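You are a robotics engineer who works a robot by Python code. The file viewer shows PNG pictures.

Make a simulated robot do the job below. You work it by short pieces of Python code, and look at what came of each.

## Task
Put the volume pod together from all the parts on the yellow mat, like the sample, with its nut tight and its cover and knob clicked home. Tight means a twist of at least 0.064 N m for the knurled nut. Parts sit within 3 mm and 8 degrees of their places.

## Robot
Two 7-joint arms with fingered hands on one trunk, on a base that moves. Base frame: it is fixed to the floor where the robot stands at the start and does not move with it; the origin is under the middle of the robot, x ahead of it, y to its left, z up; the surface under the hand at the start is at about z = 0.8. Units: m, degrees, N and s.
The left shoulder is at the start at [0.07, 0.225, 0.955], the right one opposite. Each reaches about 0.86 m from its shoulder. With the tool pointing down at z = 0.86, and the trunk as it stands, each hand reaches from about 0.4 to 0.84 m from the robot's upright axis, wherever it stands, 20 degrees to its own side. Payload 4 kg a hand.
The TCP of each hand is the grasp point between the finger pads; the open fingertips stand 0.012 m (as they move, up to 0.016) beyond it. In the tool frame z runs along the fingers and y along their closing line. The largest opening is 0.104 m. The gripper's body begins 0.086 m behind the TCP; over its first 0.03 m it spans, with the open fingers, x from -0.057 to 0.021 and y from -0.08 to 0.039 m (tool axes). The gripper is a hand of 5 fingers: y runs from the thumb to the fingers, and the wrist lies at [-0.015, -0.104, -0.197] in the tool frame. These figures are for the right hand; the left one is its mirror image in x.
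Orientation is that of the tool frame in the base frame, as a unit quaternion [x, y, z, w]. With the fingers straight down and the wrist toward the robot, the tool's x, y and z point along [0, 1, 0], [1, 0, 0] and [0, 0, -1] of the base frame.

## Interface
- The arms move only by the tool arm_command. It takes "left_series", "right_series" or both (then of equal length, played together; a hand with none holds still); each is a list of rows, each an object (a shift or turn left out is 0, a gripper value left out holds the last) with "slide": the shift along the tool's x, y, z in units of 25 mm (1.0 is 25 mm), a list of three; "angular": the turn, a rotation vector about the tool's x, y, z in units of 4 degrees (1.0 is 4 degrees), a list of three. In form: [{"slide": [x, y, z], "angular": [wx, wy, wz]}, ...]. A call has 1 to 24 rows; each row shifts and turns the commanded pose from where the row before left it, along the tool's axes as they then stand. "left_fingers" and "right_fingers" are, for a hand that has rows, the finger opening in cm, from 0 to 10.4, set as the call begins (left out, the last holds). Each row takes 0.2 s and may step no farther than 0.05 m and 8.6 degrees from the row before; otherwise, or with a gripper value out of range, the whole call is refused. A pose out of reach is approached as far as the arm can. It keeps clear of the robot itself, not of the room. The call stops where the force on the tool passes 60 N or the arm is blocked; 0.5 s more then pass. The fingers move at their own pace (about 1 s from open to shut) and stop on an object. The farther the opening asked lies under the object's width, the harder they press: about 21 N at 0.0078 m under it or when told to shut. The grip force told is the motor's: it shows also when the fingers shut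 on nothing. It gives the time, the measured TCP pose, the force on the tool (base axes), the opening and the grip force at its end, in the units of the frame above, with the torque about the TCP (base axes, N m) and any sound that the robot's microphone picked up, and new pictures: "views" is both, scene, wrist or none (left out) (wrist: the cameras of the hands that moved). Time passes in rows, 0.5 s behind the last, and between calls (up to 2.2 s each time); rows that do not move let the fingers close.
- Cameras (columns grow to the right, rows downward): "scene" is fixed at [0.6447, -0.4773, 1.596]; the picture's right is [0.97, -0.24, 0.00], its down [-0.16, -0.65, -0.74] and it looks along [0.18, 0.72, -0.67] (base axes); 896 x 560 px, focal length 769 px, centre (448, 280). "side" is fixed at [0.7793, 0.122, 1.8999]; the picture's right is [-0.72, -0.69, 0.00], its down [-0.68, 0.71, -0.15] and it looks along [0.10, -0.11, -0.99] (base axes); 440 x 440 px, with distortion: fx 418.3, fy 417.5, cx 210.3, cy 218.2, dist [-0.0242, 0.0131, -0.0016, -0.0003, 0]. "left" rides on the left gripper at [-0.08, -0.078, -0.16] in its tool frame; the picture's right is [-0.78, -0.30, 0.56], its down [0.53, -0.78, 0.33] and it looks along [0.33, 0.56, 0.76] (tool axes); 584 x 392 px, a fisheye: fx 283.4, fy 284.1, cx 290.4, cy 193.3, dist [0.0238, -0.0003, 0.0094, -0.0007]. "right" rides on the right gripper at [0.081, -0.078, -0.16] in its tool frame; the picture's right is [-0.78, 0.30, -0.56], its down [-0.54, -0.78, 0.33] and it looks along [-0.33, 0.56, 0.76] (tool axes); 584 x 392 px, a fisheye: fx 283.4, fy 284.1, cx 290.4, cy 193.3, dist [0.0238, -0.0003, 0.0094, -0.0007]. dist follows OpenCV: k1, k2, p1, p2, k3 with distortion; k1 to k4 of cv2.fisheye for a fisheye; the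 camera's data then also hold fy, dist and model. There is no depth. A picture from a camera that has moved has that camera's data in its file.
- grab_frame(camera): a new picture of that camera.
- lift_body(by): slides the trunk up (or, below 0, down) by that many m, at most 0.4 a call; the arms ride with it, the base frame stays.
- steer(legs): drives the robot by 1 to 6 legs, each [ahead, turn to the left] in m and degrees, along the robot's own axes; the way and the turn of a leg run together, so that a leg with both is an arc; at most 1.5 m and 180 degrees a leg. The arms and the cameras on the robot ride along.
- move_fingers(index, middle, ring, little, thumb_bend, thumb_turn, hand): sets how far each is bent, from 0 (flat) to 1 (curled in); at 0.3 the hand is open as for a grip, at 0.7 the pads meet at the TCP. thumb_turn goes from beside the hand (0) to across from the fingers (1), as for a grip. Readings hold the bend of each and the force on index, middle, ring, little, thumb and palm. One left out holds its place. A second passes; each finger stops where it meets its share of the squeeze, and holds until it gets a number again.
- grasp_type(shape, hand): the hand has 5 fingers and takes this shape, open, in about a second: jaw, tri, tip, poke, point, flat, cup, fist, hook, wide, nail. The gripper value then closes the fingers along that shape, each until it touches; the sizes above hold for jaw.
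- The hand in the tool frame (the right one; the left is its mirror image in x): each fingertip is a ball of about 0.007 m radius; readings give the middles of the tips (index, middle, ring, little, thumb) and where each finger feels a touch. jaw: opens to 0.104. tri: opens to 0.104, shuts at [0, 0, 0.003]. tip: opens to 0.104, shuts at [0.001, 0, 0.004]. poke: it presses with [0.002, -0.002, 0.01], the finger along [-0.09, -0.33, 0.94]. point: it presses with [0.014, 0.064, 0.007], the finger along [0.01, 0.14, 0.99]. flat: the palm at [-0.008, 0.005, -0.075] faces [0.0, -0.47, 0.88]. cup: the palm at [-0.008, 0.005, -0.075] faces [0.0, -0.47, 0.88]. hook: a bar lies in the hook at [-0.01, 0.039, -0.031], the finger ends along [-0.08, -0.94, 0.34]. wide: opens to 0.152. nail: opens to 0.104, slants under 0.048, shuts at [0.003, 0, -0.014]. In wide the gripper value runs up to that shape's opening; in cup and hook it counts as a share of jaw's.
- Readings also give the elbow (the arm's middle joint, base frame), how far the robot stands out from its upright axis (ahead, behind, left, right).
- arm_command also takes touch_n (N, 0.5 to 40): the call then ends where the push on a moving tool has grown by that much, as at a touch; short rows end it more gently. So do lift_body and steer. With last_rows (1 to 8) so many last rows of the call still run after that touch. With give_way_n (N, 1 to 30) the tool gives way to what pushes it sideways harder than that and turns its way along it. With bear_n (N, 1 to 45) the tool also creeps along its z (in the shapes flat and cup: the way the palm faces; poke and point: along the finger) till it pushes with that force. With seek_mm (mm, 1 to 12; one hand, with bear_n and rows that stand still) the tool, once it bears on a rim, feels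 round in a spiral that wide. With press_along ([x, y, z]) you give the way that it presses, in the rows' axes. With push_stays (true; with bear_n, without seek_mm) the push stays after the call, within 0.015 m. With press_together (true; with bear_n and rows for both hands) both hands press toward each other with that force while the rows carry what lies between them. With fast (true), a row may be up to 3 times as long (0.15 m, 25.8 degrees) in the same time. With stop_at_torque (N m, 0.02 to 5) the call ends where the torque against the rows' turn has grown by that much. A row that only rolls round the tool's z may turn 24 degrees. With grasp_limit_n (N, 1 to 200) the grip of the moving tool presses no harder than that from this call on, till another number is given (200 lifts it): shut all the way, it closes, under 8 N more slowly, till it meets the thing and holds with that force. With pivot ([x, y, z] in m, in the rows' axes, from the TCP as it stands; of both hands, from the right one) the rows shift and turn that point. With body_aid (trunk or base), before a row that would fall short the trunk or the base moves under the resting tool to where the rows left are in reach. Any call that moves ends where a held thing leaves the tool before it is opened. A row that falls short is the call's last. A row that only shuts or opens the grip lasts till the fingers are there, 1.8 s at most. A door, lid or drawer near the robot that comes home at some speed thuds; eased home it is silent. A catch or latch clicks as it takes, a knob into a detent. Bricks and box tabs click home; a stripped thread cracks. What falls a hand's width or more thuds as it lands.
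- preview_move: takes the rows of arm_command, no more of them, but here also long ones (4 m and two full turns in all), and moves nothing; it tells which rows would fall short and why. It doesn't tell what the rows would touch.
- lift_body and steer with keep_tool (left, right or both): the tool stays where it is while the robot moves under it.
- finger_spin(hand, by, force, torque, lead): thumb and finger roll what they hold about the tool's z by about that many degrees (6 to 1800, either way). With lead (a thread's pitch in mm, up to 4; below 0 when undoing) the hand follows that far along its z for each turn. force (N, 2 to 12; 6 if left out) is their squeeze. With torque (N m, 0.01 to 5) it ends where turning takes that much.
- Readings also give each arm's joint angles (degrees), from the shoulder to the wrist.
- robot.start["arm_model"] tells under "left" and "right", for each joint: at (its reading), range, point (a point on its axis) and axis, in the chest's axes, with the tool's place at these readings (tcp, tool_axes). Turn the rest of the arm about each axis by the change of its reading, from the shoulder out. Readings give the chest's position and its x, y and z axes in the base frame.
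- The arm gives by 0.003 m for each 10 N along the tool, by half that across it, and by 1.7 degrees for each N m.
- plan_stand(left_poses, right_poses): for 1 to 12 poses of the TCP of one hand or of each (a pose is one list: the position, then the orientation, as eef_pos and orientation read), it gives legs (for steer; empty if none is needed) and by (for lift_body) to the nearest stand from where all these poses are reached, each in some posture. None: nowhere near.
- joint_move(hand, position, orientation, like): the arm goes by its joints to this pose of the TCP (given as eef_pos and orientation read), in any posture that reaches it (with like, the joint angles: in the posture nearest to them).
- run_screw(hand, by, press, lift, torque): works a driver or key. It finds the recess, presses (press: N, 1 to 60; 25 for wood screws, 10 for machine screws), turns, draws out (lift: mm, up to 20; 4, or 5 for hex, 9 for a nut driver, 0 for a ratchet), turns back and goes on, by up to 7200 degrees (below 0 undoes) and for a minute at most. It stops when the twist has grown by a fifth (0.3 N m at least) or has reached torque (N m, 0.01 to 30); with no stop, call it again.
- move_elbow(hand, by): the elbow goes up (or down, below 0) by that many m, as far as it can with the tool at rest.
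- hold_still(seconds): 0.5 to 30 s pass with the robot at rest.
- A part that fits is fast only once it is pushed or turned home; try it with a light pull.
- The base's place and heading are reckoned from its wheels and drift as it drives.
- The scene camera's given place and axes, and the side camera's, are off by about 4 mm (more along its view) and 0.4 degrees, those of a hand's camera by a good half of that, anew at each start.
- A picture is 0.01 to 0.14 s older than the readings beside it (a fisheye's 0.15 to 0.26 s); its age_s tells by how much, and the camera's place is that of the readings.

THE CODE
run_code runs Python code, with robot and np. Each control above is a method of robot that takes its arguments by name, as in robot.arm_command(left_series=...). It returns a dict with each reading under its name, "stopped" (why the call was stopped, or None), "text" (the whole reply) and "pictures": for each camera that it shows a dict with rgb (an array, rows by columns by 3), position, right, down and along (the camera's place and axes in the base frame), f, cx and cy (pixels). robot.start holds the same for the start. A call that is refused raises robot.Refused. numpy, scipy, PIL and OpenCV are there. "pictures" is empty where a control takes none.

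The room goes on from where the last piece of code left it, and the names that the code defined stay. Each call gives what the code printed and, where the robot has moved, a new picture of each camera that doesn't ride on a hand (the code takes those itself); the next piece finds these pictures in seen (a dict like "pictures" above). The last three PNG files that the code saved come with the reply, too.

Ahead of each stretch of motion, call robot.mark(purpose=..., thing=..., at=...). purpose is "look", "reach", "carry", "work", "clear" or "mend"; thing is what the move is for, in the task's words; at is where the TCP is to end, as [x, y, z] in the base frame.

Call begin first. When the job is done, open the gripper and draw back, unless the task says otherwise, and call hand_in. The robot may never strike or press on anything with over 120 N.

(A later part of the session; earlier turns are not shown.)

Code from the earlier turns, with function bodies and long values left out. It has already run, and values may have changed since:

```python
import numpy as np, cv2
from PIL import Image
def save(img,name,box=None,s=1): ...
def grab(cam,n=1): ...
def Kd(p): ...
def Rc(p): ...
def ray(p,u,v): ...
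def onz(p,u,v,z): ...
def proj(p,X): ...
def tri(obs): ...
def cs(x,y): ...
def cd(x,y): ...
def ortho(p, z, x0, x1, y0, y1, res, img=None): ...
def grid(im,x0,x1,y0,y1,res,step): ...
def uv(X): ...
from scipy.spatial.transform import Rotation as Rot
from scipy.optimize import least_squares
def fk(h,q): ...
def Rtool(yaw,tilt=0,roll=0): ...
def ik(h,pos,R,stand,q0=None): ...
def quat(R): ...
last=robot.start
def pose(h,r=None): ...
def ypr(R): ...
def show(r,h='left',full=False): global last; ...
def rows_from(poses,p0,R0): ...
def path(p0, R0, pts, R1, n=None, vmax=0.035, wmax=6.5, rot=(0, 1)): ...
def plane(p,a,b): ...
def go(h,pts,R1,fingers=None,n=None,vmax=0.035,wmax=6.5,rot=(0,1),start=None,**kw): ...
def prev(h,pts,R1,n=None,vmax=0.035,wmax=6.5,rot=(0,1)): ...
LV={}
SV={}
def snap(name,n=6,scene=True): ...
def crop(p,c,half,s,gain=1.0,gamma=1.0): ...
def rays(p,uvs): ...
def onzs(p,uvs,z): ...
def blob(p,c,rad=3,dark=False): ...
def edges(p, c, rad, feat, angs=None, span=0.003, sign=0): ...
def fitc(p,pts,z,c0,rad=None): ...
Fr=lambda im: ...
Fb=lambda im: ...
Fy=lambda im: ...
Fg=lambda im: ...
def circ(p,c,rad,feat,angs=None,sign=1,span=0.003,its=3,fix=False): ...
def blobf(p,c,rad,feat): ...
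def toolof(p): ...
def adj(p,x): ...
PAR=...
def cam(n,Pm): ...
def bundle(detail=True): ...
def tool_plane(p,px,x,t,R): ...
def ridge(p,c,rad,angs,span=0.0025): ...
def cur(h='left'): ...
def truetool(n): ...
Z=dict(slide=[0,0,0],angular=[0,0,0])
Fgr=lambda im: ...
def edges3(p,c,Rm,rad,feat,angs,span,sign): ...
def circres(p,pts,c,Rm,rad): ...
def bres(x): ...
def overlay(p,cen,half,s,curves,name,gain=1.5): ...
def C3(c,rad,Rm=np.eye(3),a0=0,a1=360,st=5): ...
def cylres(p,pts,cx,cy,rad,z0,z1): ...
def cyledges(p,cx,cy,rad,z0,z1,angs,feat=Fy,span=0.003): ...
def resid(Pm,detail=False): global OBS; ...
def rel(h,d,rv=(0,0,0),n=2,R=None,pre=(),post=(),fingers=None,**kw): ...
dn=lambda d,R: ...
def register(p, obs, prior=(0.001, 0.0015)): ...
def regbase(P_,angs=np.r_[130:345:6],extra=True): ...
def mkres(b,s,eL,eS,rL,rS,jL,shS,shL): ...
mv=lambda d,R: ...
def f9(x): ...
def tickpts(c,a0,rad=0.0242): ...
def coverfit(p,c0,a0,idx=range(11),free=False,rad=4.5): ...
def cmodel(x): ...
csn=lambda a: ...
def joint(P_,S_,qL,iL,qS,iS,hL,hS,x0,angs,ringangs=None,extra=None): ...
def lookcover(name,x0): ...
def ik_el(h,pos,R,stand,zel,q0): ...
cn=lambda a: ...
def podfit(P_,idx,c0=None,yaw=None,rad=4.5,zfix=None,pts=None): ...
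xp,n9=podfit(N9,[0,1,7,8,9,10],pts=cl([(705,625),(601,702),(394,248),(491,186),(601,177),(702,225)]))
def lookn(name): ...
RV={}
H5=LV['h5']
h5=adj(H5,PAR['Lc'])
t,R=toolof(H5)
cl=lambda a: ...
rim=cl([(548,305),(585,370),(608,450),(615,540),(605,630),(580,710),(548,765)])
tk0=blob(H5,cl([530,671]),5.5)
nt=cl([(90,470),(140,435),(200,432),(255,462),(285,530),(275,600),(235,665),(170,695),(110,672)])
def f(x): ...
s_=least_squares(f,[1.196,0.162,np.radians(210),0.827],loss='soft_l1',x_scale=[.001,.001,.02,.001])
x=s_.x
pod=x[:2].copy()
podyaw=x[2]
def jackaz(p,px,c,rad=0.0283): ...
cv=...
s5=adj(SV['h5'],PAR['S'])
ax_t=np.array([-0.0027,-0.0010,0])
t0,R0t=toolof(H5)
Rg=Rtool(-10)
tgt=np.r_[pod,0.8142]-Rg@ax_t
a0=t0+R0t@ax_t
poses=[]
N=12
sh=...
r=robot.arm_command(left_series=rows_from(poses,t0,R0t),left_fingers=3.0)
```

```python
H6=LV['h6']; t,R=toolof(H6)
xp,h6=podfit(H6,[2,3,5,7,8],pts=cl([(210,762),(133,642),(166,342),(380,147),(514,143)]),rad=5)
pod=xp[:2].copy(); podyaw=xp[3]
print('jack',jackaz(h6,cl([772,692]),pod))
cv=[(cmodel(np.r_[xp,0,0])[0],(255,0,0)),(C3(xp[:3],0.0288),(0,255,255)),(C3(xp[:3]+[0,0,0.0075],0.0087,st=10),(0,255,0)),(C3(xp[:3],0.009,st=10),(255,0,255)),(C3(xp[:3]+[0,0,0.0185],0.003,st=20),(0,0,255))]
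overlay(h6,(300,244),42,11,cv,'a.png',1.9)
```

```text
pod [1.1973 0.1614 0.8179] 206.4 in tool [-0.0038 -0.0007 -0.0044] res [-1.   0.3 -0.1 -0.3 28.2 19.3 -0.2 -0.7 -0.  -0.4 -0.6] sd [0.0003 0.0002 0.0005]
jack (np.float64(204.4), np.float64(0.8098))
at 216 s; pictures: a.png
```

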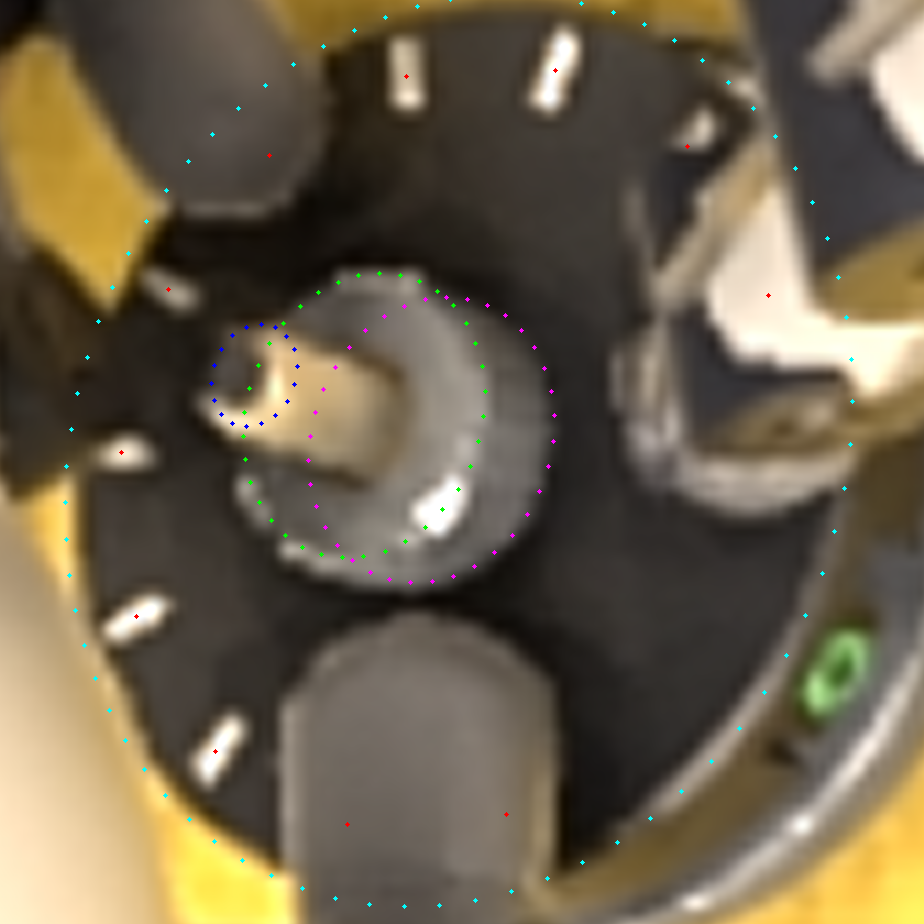

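```python
robot.mark(purpose='work',thing='tighten the knurled nut',at=[1.1985,0.164,0.812])
r=robot.arm_command(left_series=[dict(slide=[-0.001/0.025,0,0.001/0.025])]+[dict(slide=[0,0,0.0007/0.025])]*3,left_fingers=2.4,touch_n=1.2); show(r); print(r['left_fingertips'])
r=robot.arm_command(left_series=[Z]*4,left_fingers=0,grasp_limit_n=10); show(r); print(r['left_fingertips'],r.get('left_touch'))
def avg(n):
    global last
    Ms=[];Fs=[]
    for i in range(n):
        r=robot.hold_still(seconds=0.5); last=r; Ms.append(r['left_moment']); Fs.append(r['left_force'])
    Ms=np.array(Ms);Fs=np.array(Fs); print('Mz',Ms[:,2],'mean M',Ms.mean(0),'mean F',Fs.mean(0),r['left_finger forces'],r.get('left_touch'),r['left_gripper_width'],'right',r['right_force']); return Ms,Fs
M0,F0=avg(4)
lookn('h7'); xp,h7=podfit(LV['h7'],[2,3,7,8],c0=pod,rad=5)
```

```text
t 217.9 stop stopped in row 4 (left hand): the force on the tool changed by as much as was asked; the commanded pose now lies on the row's line, as far along as the tool got | pos [1.1996 0.1641 0.8135] ypr [-9.98  0.16  0.01] F [-1.3, -0.7, 2.0] M [-0.01, -0.04, 0.03] w 0.024 grip 0.0 [2.3, 0.0, 0.1, 0.0, 0.0, 0.0]
   ["left joints allow a turn about the tool's z of: [80.0, -100.0]", "stopped in row 4 (left hand): the force on the tool changed by as much as was asked; the commanded pose now lies on the row's line, as far along as the tool got"]
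[[-0.0021, 0.0187, -0.0141], [0.0088, -0.0029, -0.0469], [0.0244, -0.0065, -0.0566], [0.0366, -0.0081, -0.0621], [-0.0015, -0.0199, -0.0153]]
t 219.3 stop None | pos [1.1997 0.164  0.8131] ypr [-9.98  0.16  0.01] F [0.4, -0.7, 1.4] M [-0.01, -0.02, 0.03] w 0.0141 grip 9.9 [8.6, 0.0, 0.0, 0.0, 7.7, 0.0]
   ["left joints allow a turn about the tool's z of: [80.0, -100.0]"]
[[-0.0025, 0.013, -0.0142], [0.0088, -0.0041, -0.0511], [0.0254, -0.0072, -0.0587], [0.0363, -0.0078, -0.0653], [-0.0024, -0.0147, -0.0161]] [[-0.005, 0.0089, -0.011], None, None, None, [-0.0032, -0.0102, -0.0142]]
Mz [0.01 0.   0.02 0.03] mean M [-0.005  -0.0425  0.015 ] mean F [0.575 0.45  2.35 ] [10.6, 0.0, 0.0, 0.0, 9.3, 0.0] [[-0.0056, 0.0087, -0.0101], None, None, None, [-0.0026, -0.0087, -0.0135]] 0.0127 right [-0.6, -0.3, 5.9]
pod [1.1961 0.1613 0.8201] 206.1 in tool [-0.0035 -0.0012 -0.0075] res [ 6.  -1.9 -1.7  0.5 -0.3 -0.5  0.2  2.   1.6] sd [0.0006 0.0003 0.001 ]
at 221 s; pictures: scene, side, a.png, b.png, c.png
```

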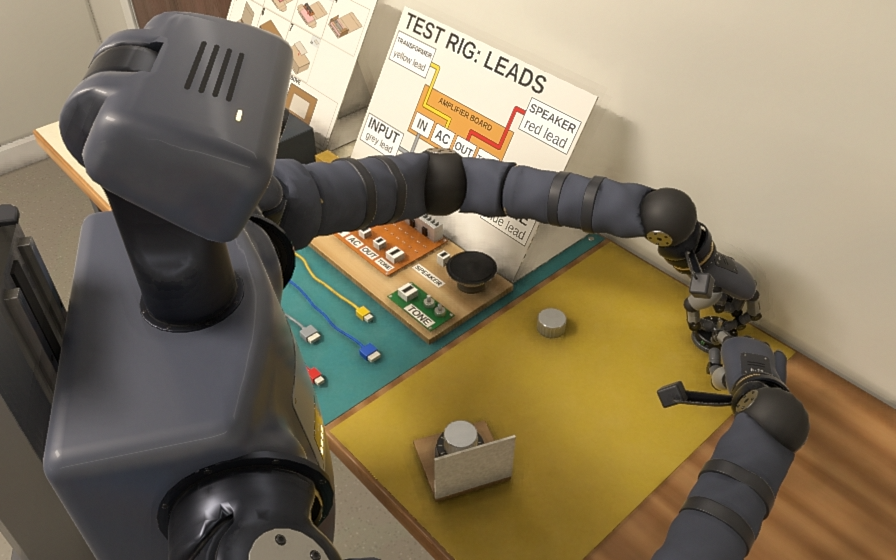

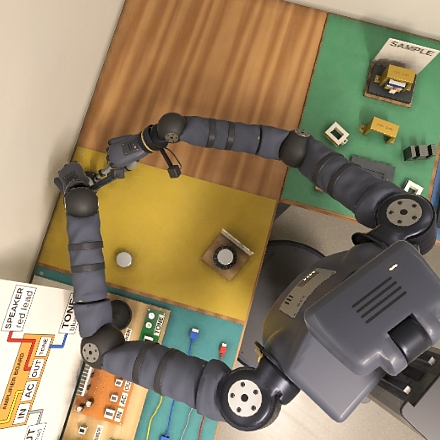

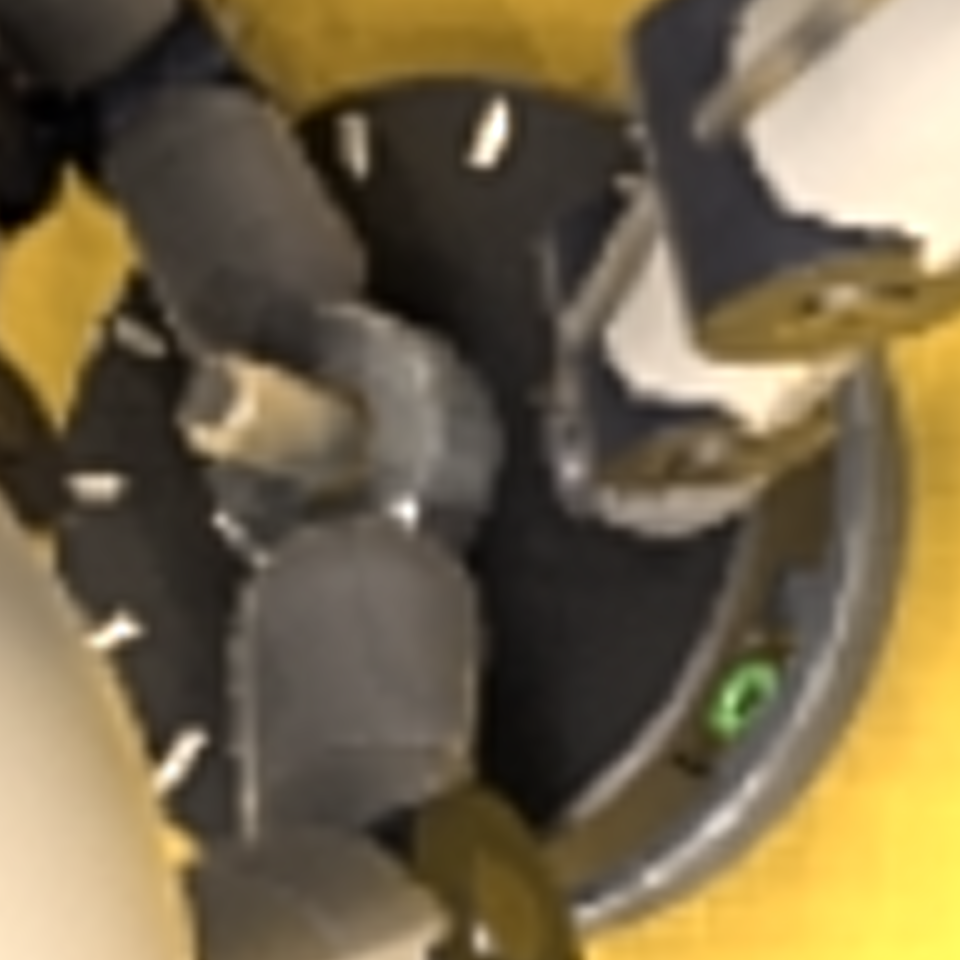

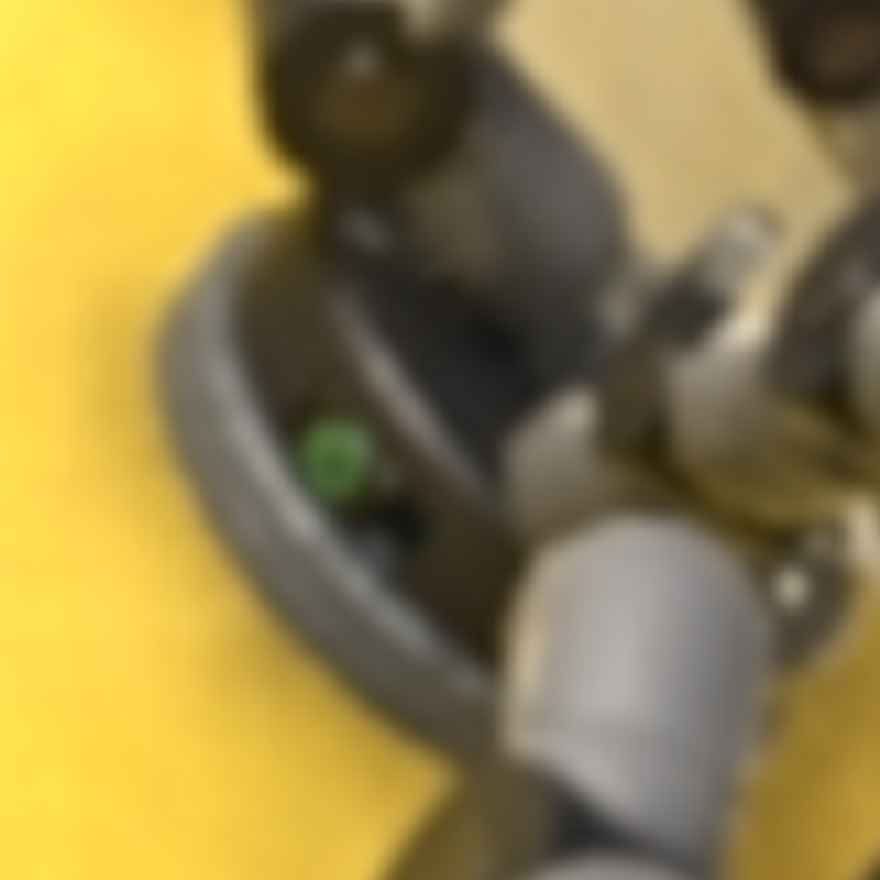

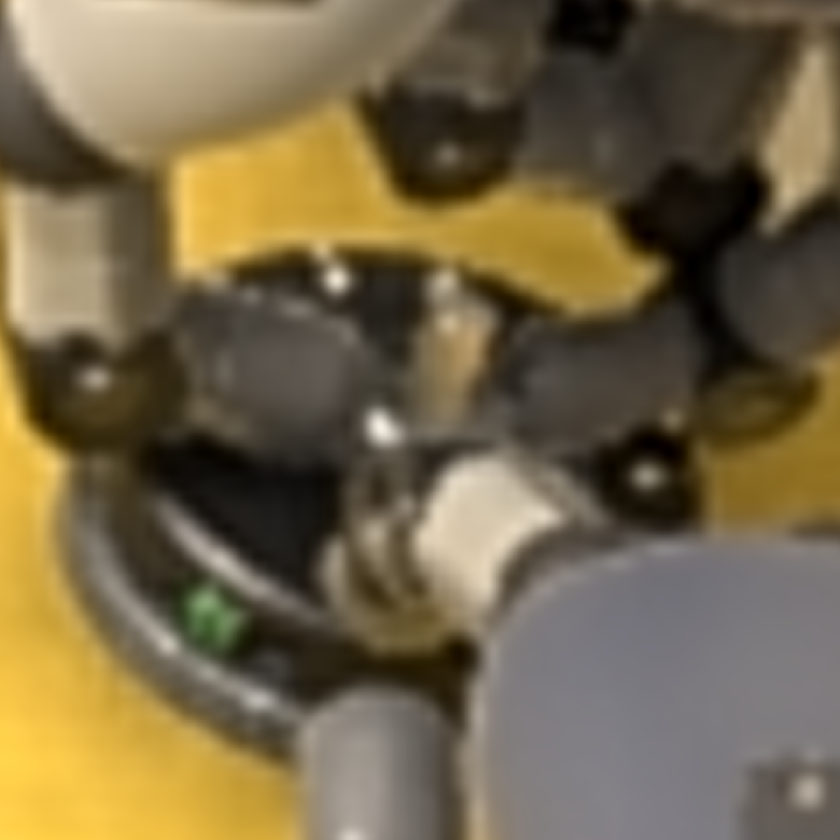

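```python
r=robot.arm_command(left_series=[dict(angular=[0,0,0.5])]*22,pivot=[-0.003,-0.001,0],stop_at_torque=0.085); show(r); print(r['left_fingertips'],r.get('left_touch'),r['right_force'],r['right_moment'])
M1,F1=avg(4)
lookn('h8'); xp,h8=podfit(LV['h8'],[2,3,8],c0=pod,rad=5)
```

```text
t 226.1 stop None | pos [1.201  0.1626 0.8155] ypr [-54.     0.18   0.18] F [2.9, -0.8, 1.4] M [0.01, 0.03, 0.07] w 0.0123 grip 9.7 [9.8, 0.1, 0.1, 0.0, 7.6, 0.1]
   ["left joints allow a turn about the tool's z of: [30.0, -140.0]"]
[[-0.0031, 0.0133, -0.014], [0.0085, -0.0021, -0.0573], [0.024, -0.0041, -0.0659], [0.0374, -0.0067, -0.0705], [-0.0037, -0.0145, -0.016]] [[-0.0032, 0.0082, -0.0106], None, None, None, [-0.0024, -0.0095, -0.0118]] [-2.3, -0.2, 6.8] [0.33, -0.18, 0.11]
Mz [0.09 0.1  0.1  0.08] mean M [-0.0075  0.035   0.0925] mean F [ 2.625 -0.275  1.375] [9.0, 0.0, 0.1, 0.0, 6.6, 0.0] [[-0.0033, 0.0079, -0.0113], None, None, None, [-0.0022, -0.0094, -0.0135]] 0.0121 right [-2.1, 0.1, 6.0]
pod [1.1771 0.1655 0.8453] 205.1 in tool [-0.0172 -0.0179 -0.0325] res [ 22.3   0.4 -38.  -12.6   0.    0.8  26.8] sd [0.0096 0.0014 0.0066]
at 228 s; pictures: scene, side, a.png, b.png, c.png
```

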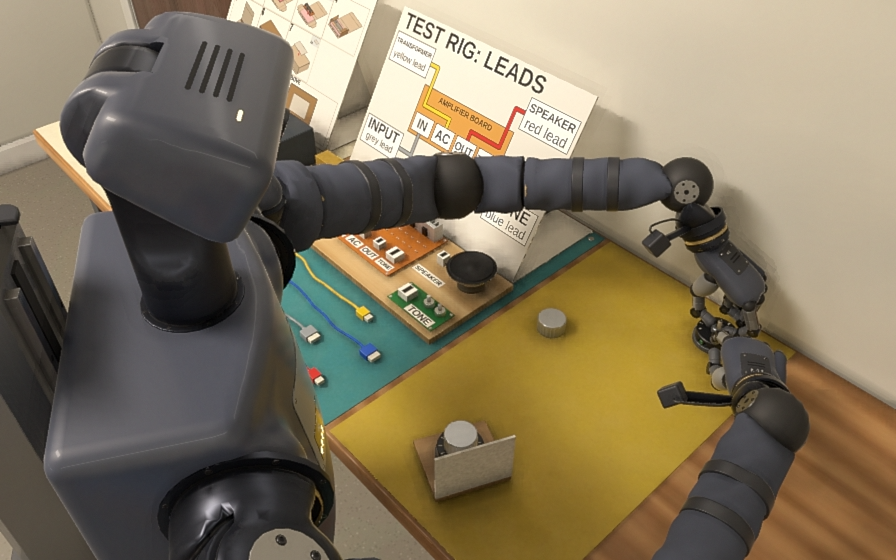

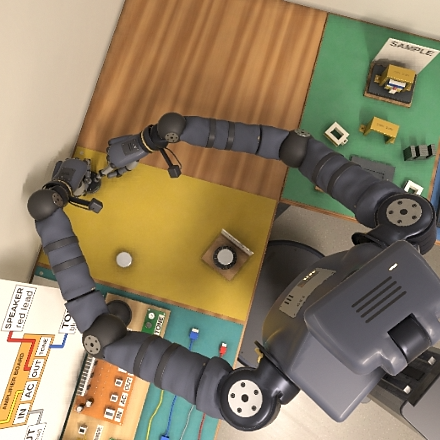

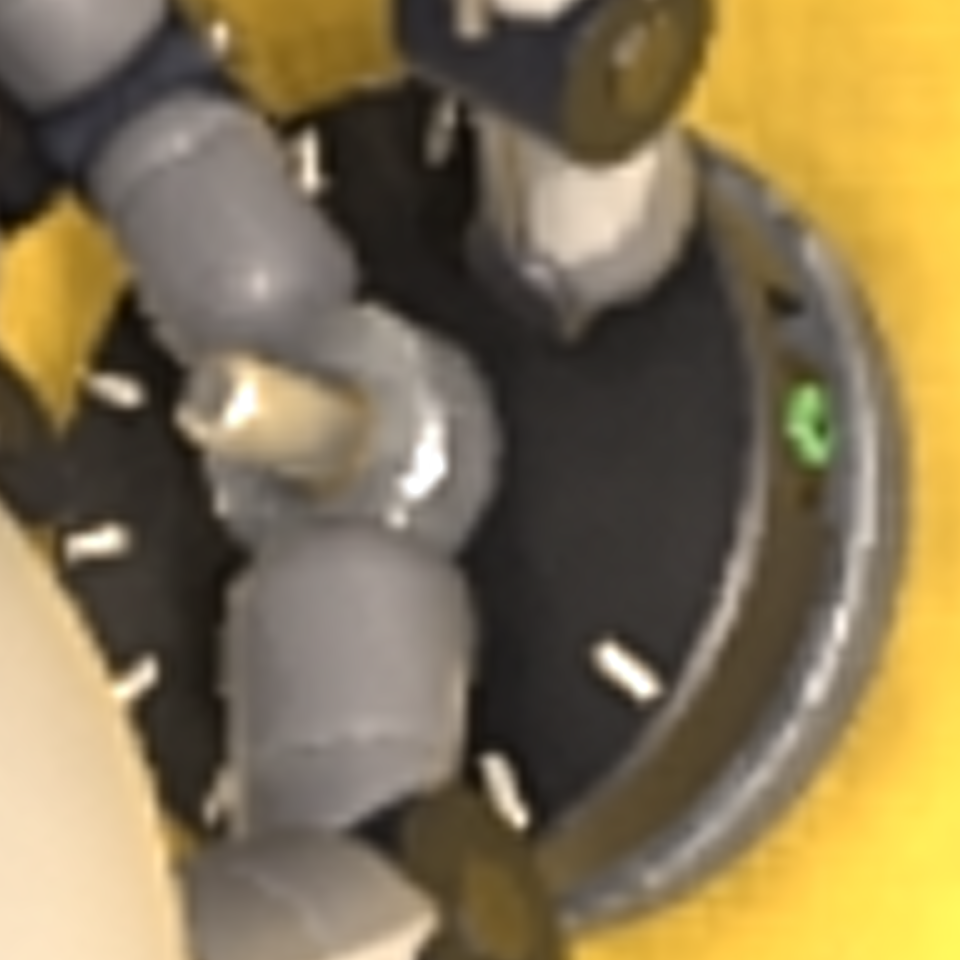

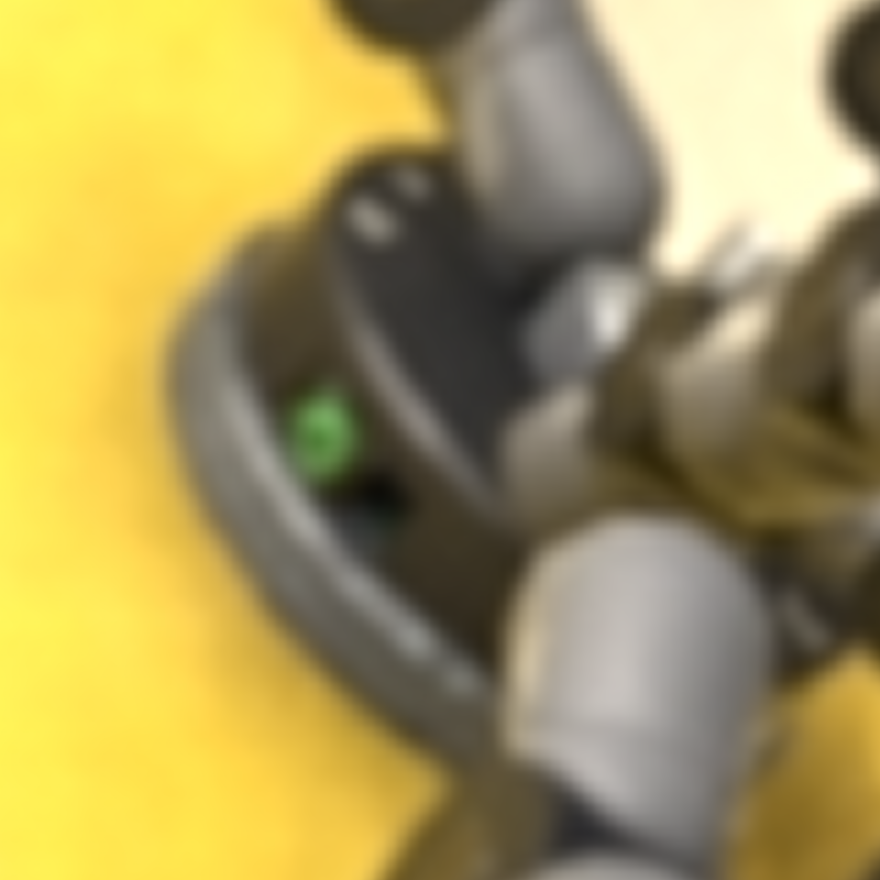

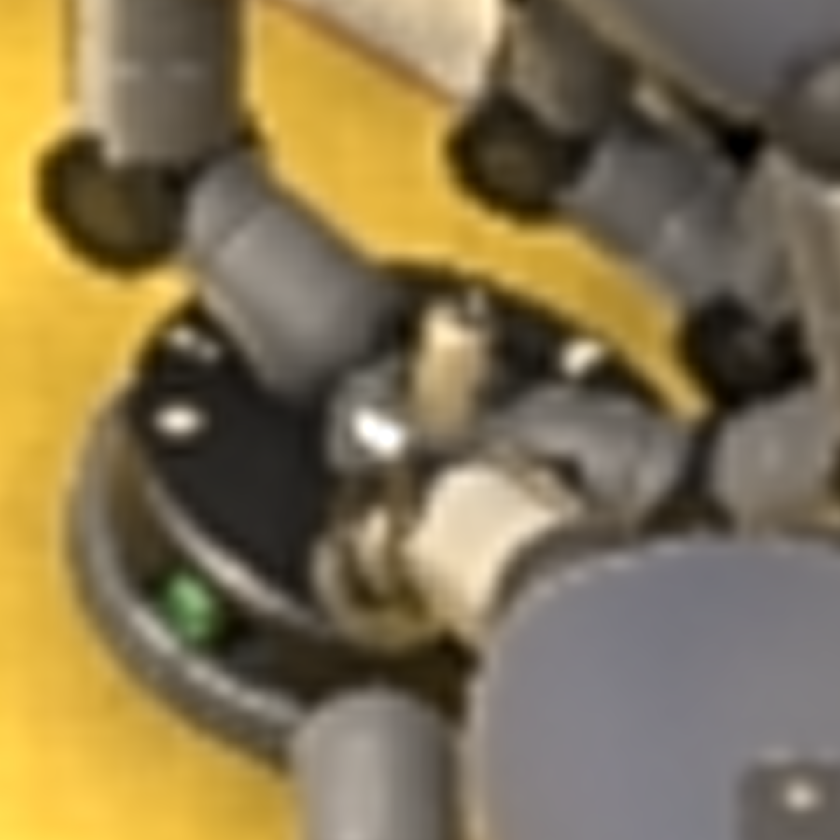

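```python
M2,F2=avg(8)
Mall=np.vstack([M1,M2]);Fall=np.vstack([F1,F2]); t,R=toolof(LV['h8'])
d=-R@np.array([-0.003,-0.001,0]); Mz=Mall[:,2]+d[0]*Fall[:,1]-d[1]*Fall[:,0]; print(Mz.round(3),Mz.mean(),Mz.std(ddof=1)/np.sqrt(len(Mz)))
lookn('h9')
xp,h9=podfit(LV['h9'],[0,1,4,5,8],pts=cl([(627,670),(505,790),(97,543),(115,390),(308,163)]),yaw=np.radians(200),rad=5)
print('jack',jackaz(h9,cl([812,425]),xp[:2]))
cv=[(cmodel(np.r_[xp,0,0])[0],(255,0,0)),(C3(xp[:3],0.0288),(0,255,255)),(C3(xp[:3]+[0,0,0.0075],0.0087,st=10),(0,255,0)),(C3(xp[:3],0.009,st=10),(255,0,255))]
overlay(h9,(305,242),48,10,cv,'a.png',1.9)
```

```text
Mz [0.08 0.07 0.09 0.07 0.08 0.06 0.1  0.11] mean M [-0.0113  0.035   0.0825] mean F [ 2.75  -0.475  1.2  ] [9.5, 0.0, 0.1, 0.0, 7.4, 0.0] [[-0.0043, 0.0085, -0.0111], None, None, None, [-0.0013, -0.0087, -0.0135]] 0.0122 right [-2.2, 0.6, 7.3]
[0.089 0.095 0.095 0.078 0.076 0.064 0.086 0.067 0.075 0.056 0.096 0.108] 0.08205136772736649 0.004423995498518081
pod [1.196  0.1581 0.8223] 194.7 in tool [-0.0064 -0.0007 -0.0095] res [ -0.8   0.1  -4.   -3.4  16.1  53.6  -0.2  58.1  18.3 -22.8   3.8] sd [0.0036 0.0012 0.0048]
jack (np.float64(190.9), np.float64(0.8172))
at 232 s; pictures: scene, side, b.png, c.png, a.png
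```

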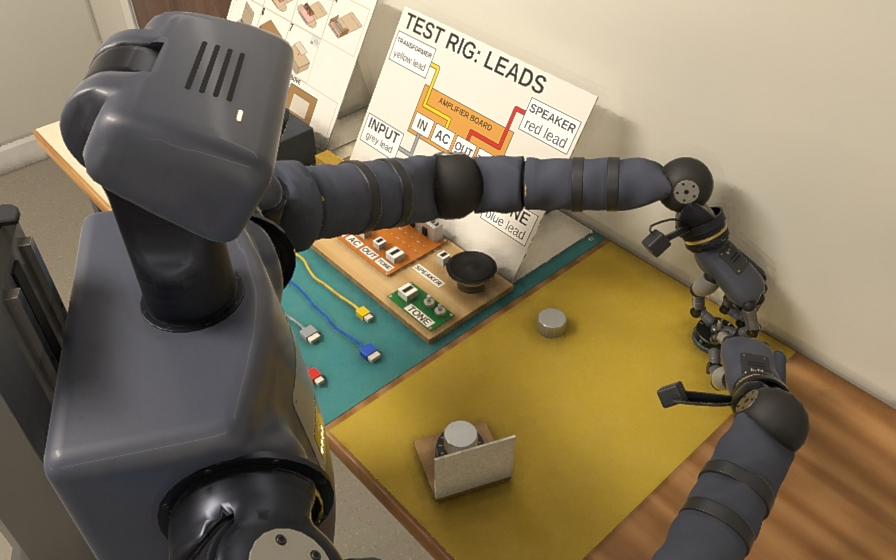

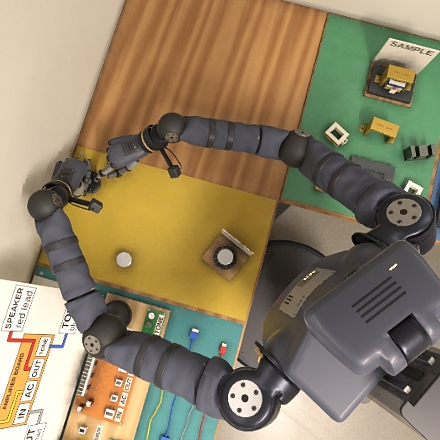

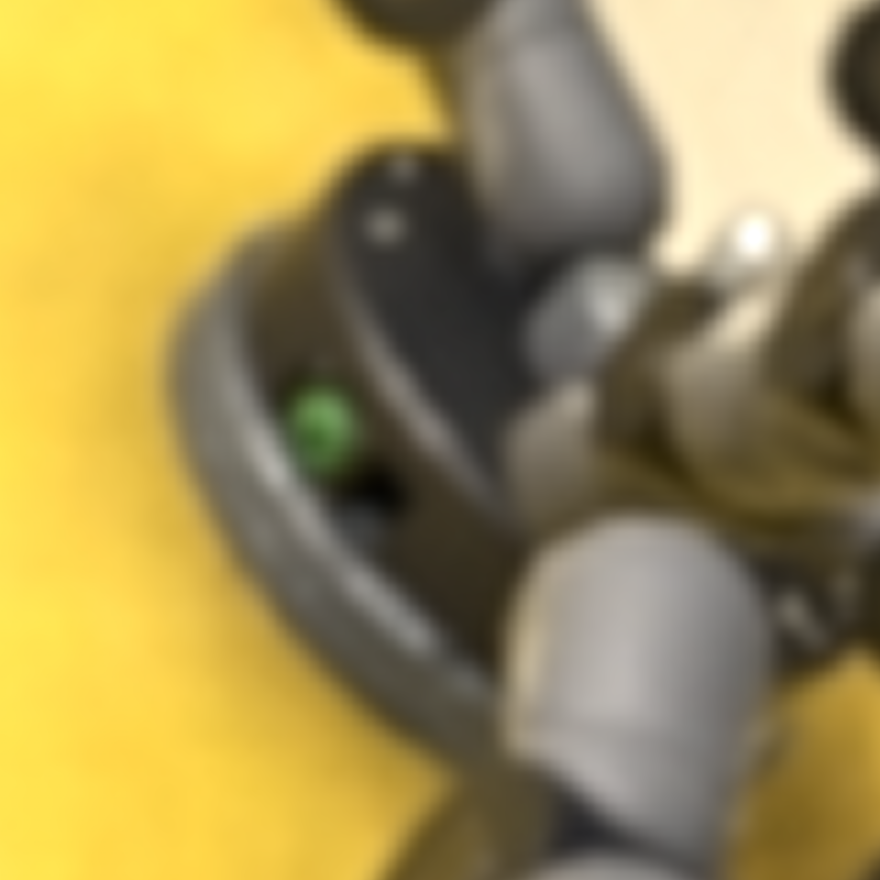

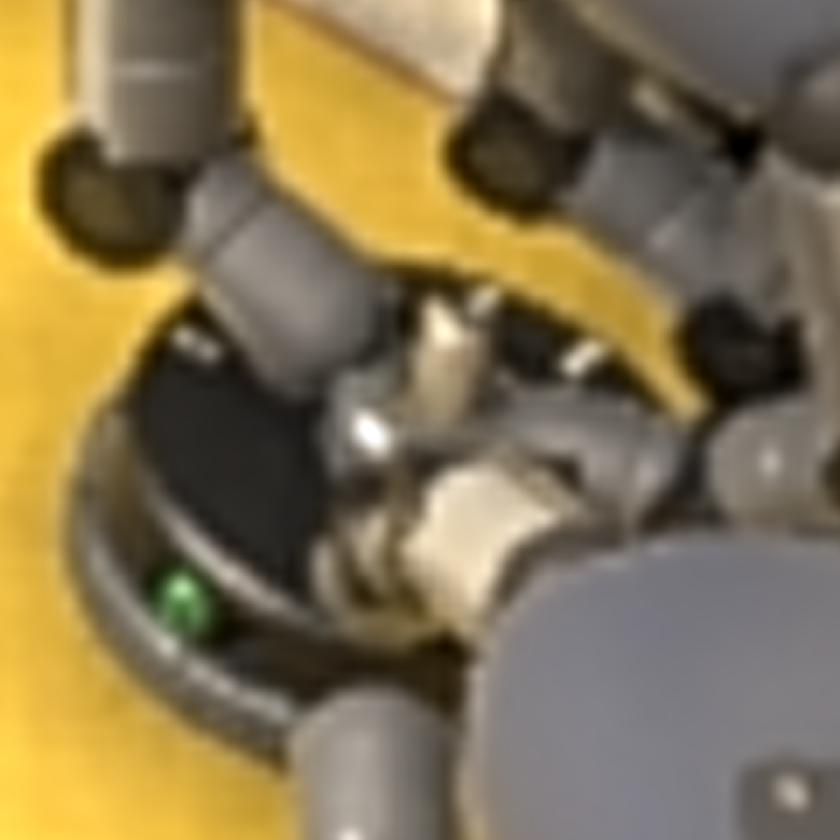

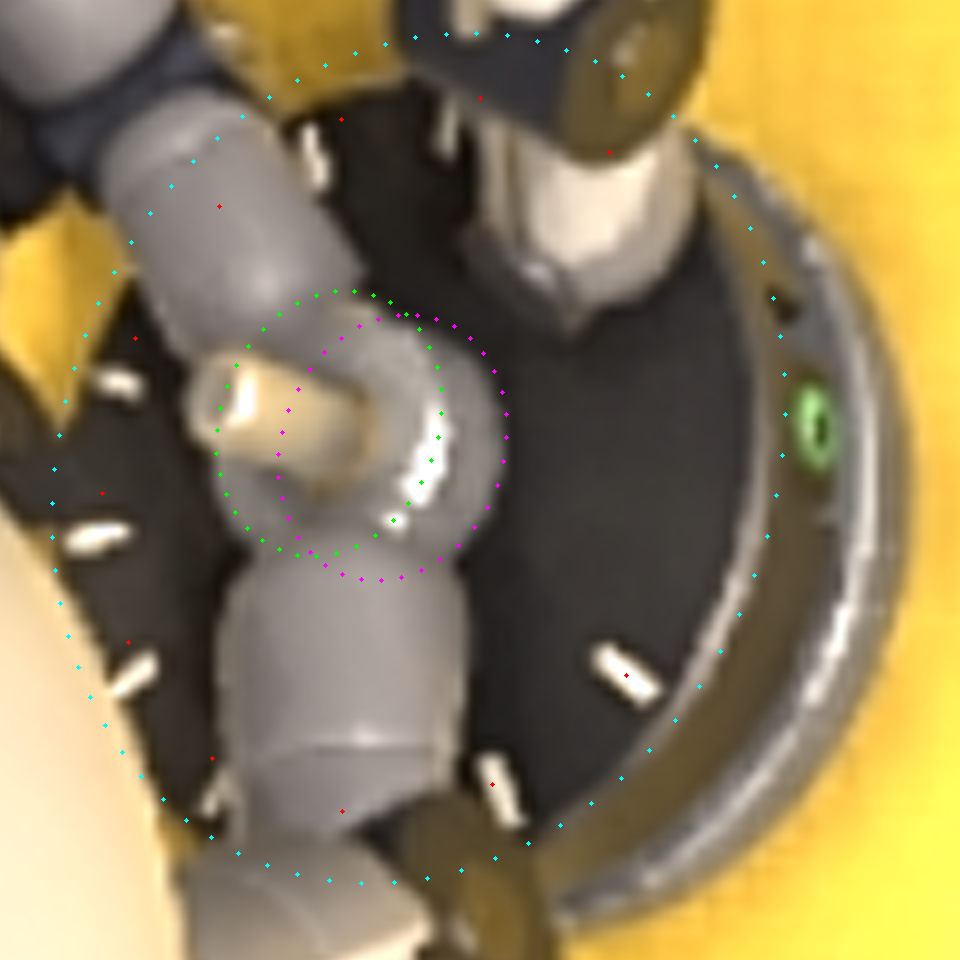

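```python
xp,h9=podfit(LV['h9'],[0,1,4,5,6,8],pts=cl([(627,675),(498,790),(135,678),(97,537),(118,383),(315,158)]),yaw=np.radians(197),rad=4.5)
print('jack',jackaz(h9,cl([817,425]),xp[:2]))
pod=xp[:2].copy(); podyaw=xp[3]
cv=[(cmodel(np.r_[xp,0,0])[0],(255,0,0)),(C3(xp[:3],0.0288),(0,255,255)),(C3(xp[:3]+[0,0,0.0075],0.0087,st=10),(0,255,0)),(C3(xp[:3],0.009,st=10),(255,0,255))]
overlay(h9,(305,242),48,10,cv,'a.png',1.9)
print(last['text'])
```

```text
pod [1.1986 0.1596 0.8195] 199.4 in tool [-0.0034 -0.0005 -0.0067] res [-1.7 -0.7 -0.1  0.5  8.3 -1.9 -1.1  4.1  0.   4.5  2.1 -2.2  1. ] sd [0.0007 0.0001 0.0009]
jack (np.float64(196.6), np.float64(0.81))
time: 232.2
left_eef_pos: [1.201, 0.1627, 0.8155]
left_orientation: [0.951, 0.308, 0.001, 0.001]
left_force: [2.9, 0.2, 1.0]
left_mean force: [2.76, -0.09, 1.44]
left_moment: [0.01, 0.04, 0.11]
left_gripper_width: 0.0122
left_finger_force: 10.3
left_shape: nail
left_bend: [0.74, 1.0, 1.0, 1.0, 0.5, 1.0]
left_finger forces: [9.5, 0.0, 0.1, 0.0, 7.4, 0.0]
left_fingertips: [[-0.0031, 0.0133, -0.014], [0.0085, -0.0021, -0.0573], [0.024, -0.0041, -0.0659], [0.0374, -0.0067, -0.0705], [-0.0026, -0.0149, -0.0151]]
left_touch: [[-0.0043, 0.0085, -0.0111], -, -, -, [-0.0013, -0.0087, -0.0135]]
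left_joint angles: [68.5, 27.1, -58.9, 57.8, 82.4, -64.6, -33.9]
left_elbow: [0.8609, 0.3644, 0.9864]
right_eef_pos: [1.168, 0.0843, 0.8014]
right_orientation: [0.235, 0.952, 0.192, 0.048]
right_force: [-2.2, 0.6, 7.3]
right_mean force: [-2.13, 0.39, 5.79]
right_still pressing with: 6
right_moment: [0.35, -0.1, 0.13]
right_gripper_width: 0.0
right_finger_force: 0.1
right_shape: point
right_bend: [0.29, 1.0, 1.0, 1.0, 0.99, 0.87]
right_finger forces: [6.5, 0.0, 0.0, 0.0, 0.1, 0.0]
right_fingertips: [[0.0141, 0.0627, -0.0005], [-0.0096, -0.0071, -0.0572], [-0.025, -0.0087, -0.0628], [-0.0364, -0.0097, -0.0664], [0.0185, 0.0307, -0.0267]]
right_touch: [[0.0146, 0.0607, 0.0041], -, -, -, -]
right_joint angles: [54.3, 9.2, -50.1, 65.3, 72.0, -45.5, -32.6]
right_elbow: [0.8541, -0.2589, 0.902]
trunk travel left (down, up): [-0.581, 0.359]
robot x, y, heading: [0.509, 0.0012, -0.1]
stands out: [0.757, 0.27, 0.438, 0.343]
chest position: [0.5075, 0.0007, 1.0846]
chest axes: [[1.0, 0.0045, 0.0007], [-0.0045, 1.0, 0.0001], [-0.0007, -0.0001, 1.0]]
at 232 s; pictures: a.png
```

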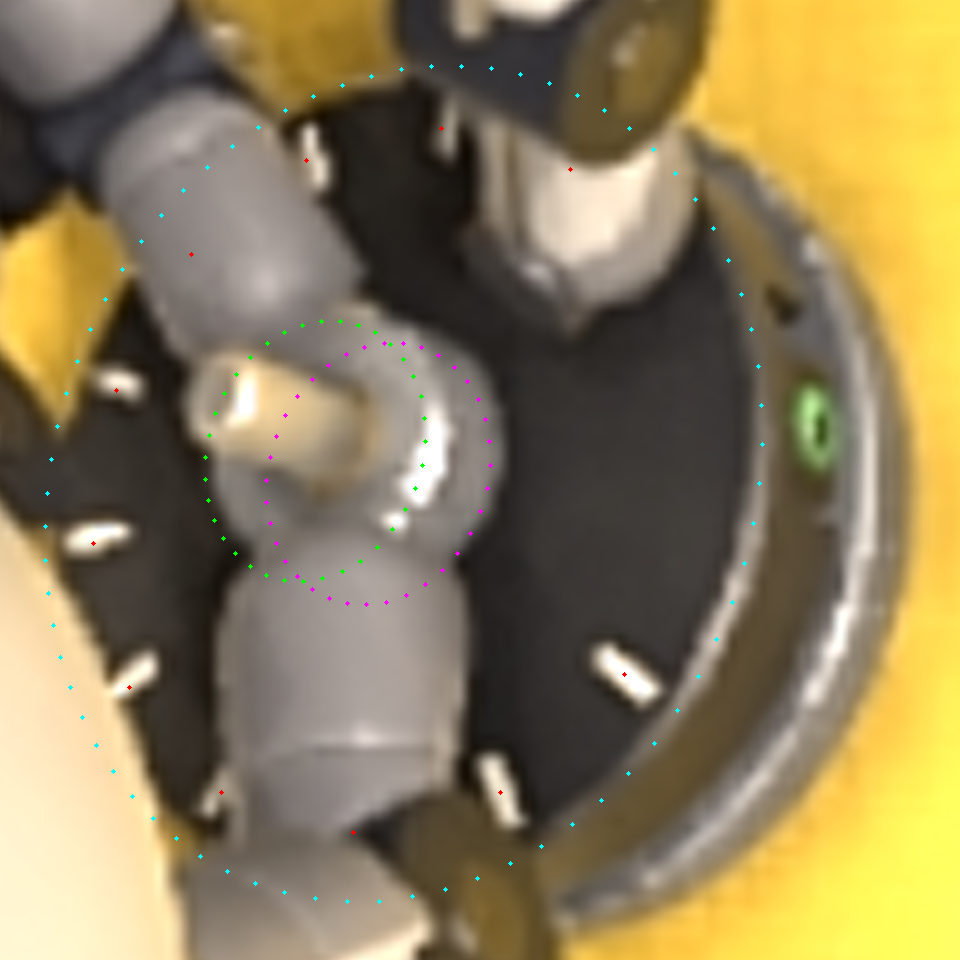

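```python
r=robot.arm_command(left_series=[dict(angular=[0,0,0.5])]*3,pivot=[-0.0035,-0.0005,0],stop_at_torque=0.025); show(r); print(r['left_fingertips'],r.get('left_touch'),r['right_force'],r['right_moment'])
M3,F3=avg(6)
Rl=pose('left')[1]; d=-Rl@np.array([-0.0038,-0.0003,0]); Mz=M3[:,2]+d[0]*F3[:,1]-d[1]*F3[:,0]; print(Mz.round(3),Mz.mean())
lookn('h10')
```

```text
t 233.1 stop None | pos [1.2013 0.1625 0.8155] ypr [-59.73  -0.14  -0.08] F [2.6, -1.0, 1.2] M [0.03, 0.04, 0.09] w 0.0122 grip 10.0 [9.9, 0.0, 0.1, 0.0, 7.0, 0.1]
   ["left joints allow a turn about the tool's z of: [20.0, -150.0]"]
[[-0.0031, 0.0133, -0.014], [0.0085, -0.0021, -0.0573], [0.024, -0.0041, -0.0659], [0.0374, -0.0067, -0.0705], [-0.0026, -0.0149, -0.0151]] [[-0.0056, 0.0082, -0.0102], None, None, None, [-0.004, -0.0084, -0.0144]] [-2.3, 1.1, 6.3] [0.34, -0.14, 0.12]
Mz [ 0.05  0.06  0.06  0.03 -0.03  0.02] mean M [-0.015   0.0383  0.0317] mean F [2.2 0.1 1.2] [9.0, 0.0, 0.1, 0.0, 8.6, 0.0] [[-0.0076, 0.0086, -0.0091], None, None, None, [-0.0054, -0.0101, -0.0128]] 0.0122 right [-2.4, 0.3, 5.4]
[ 0.042  0.059  0.057  0.025 -0.031  0.018] 0.028366047424778676
at 238 s; pictures: scene, side, a.png, b.png, c.png
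```

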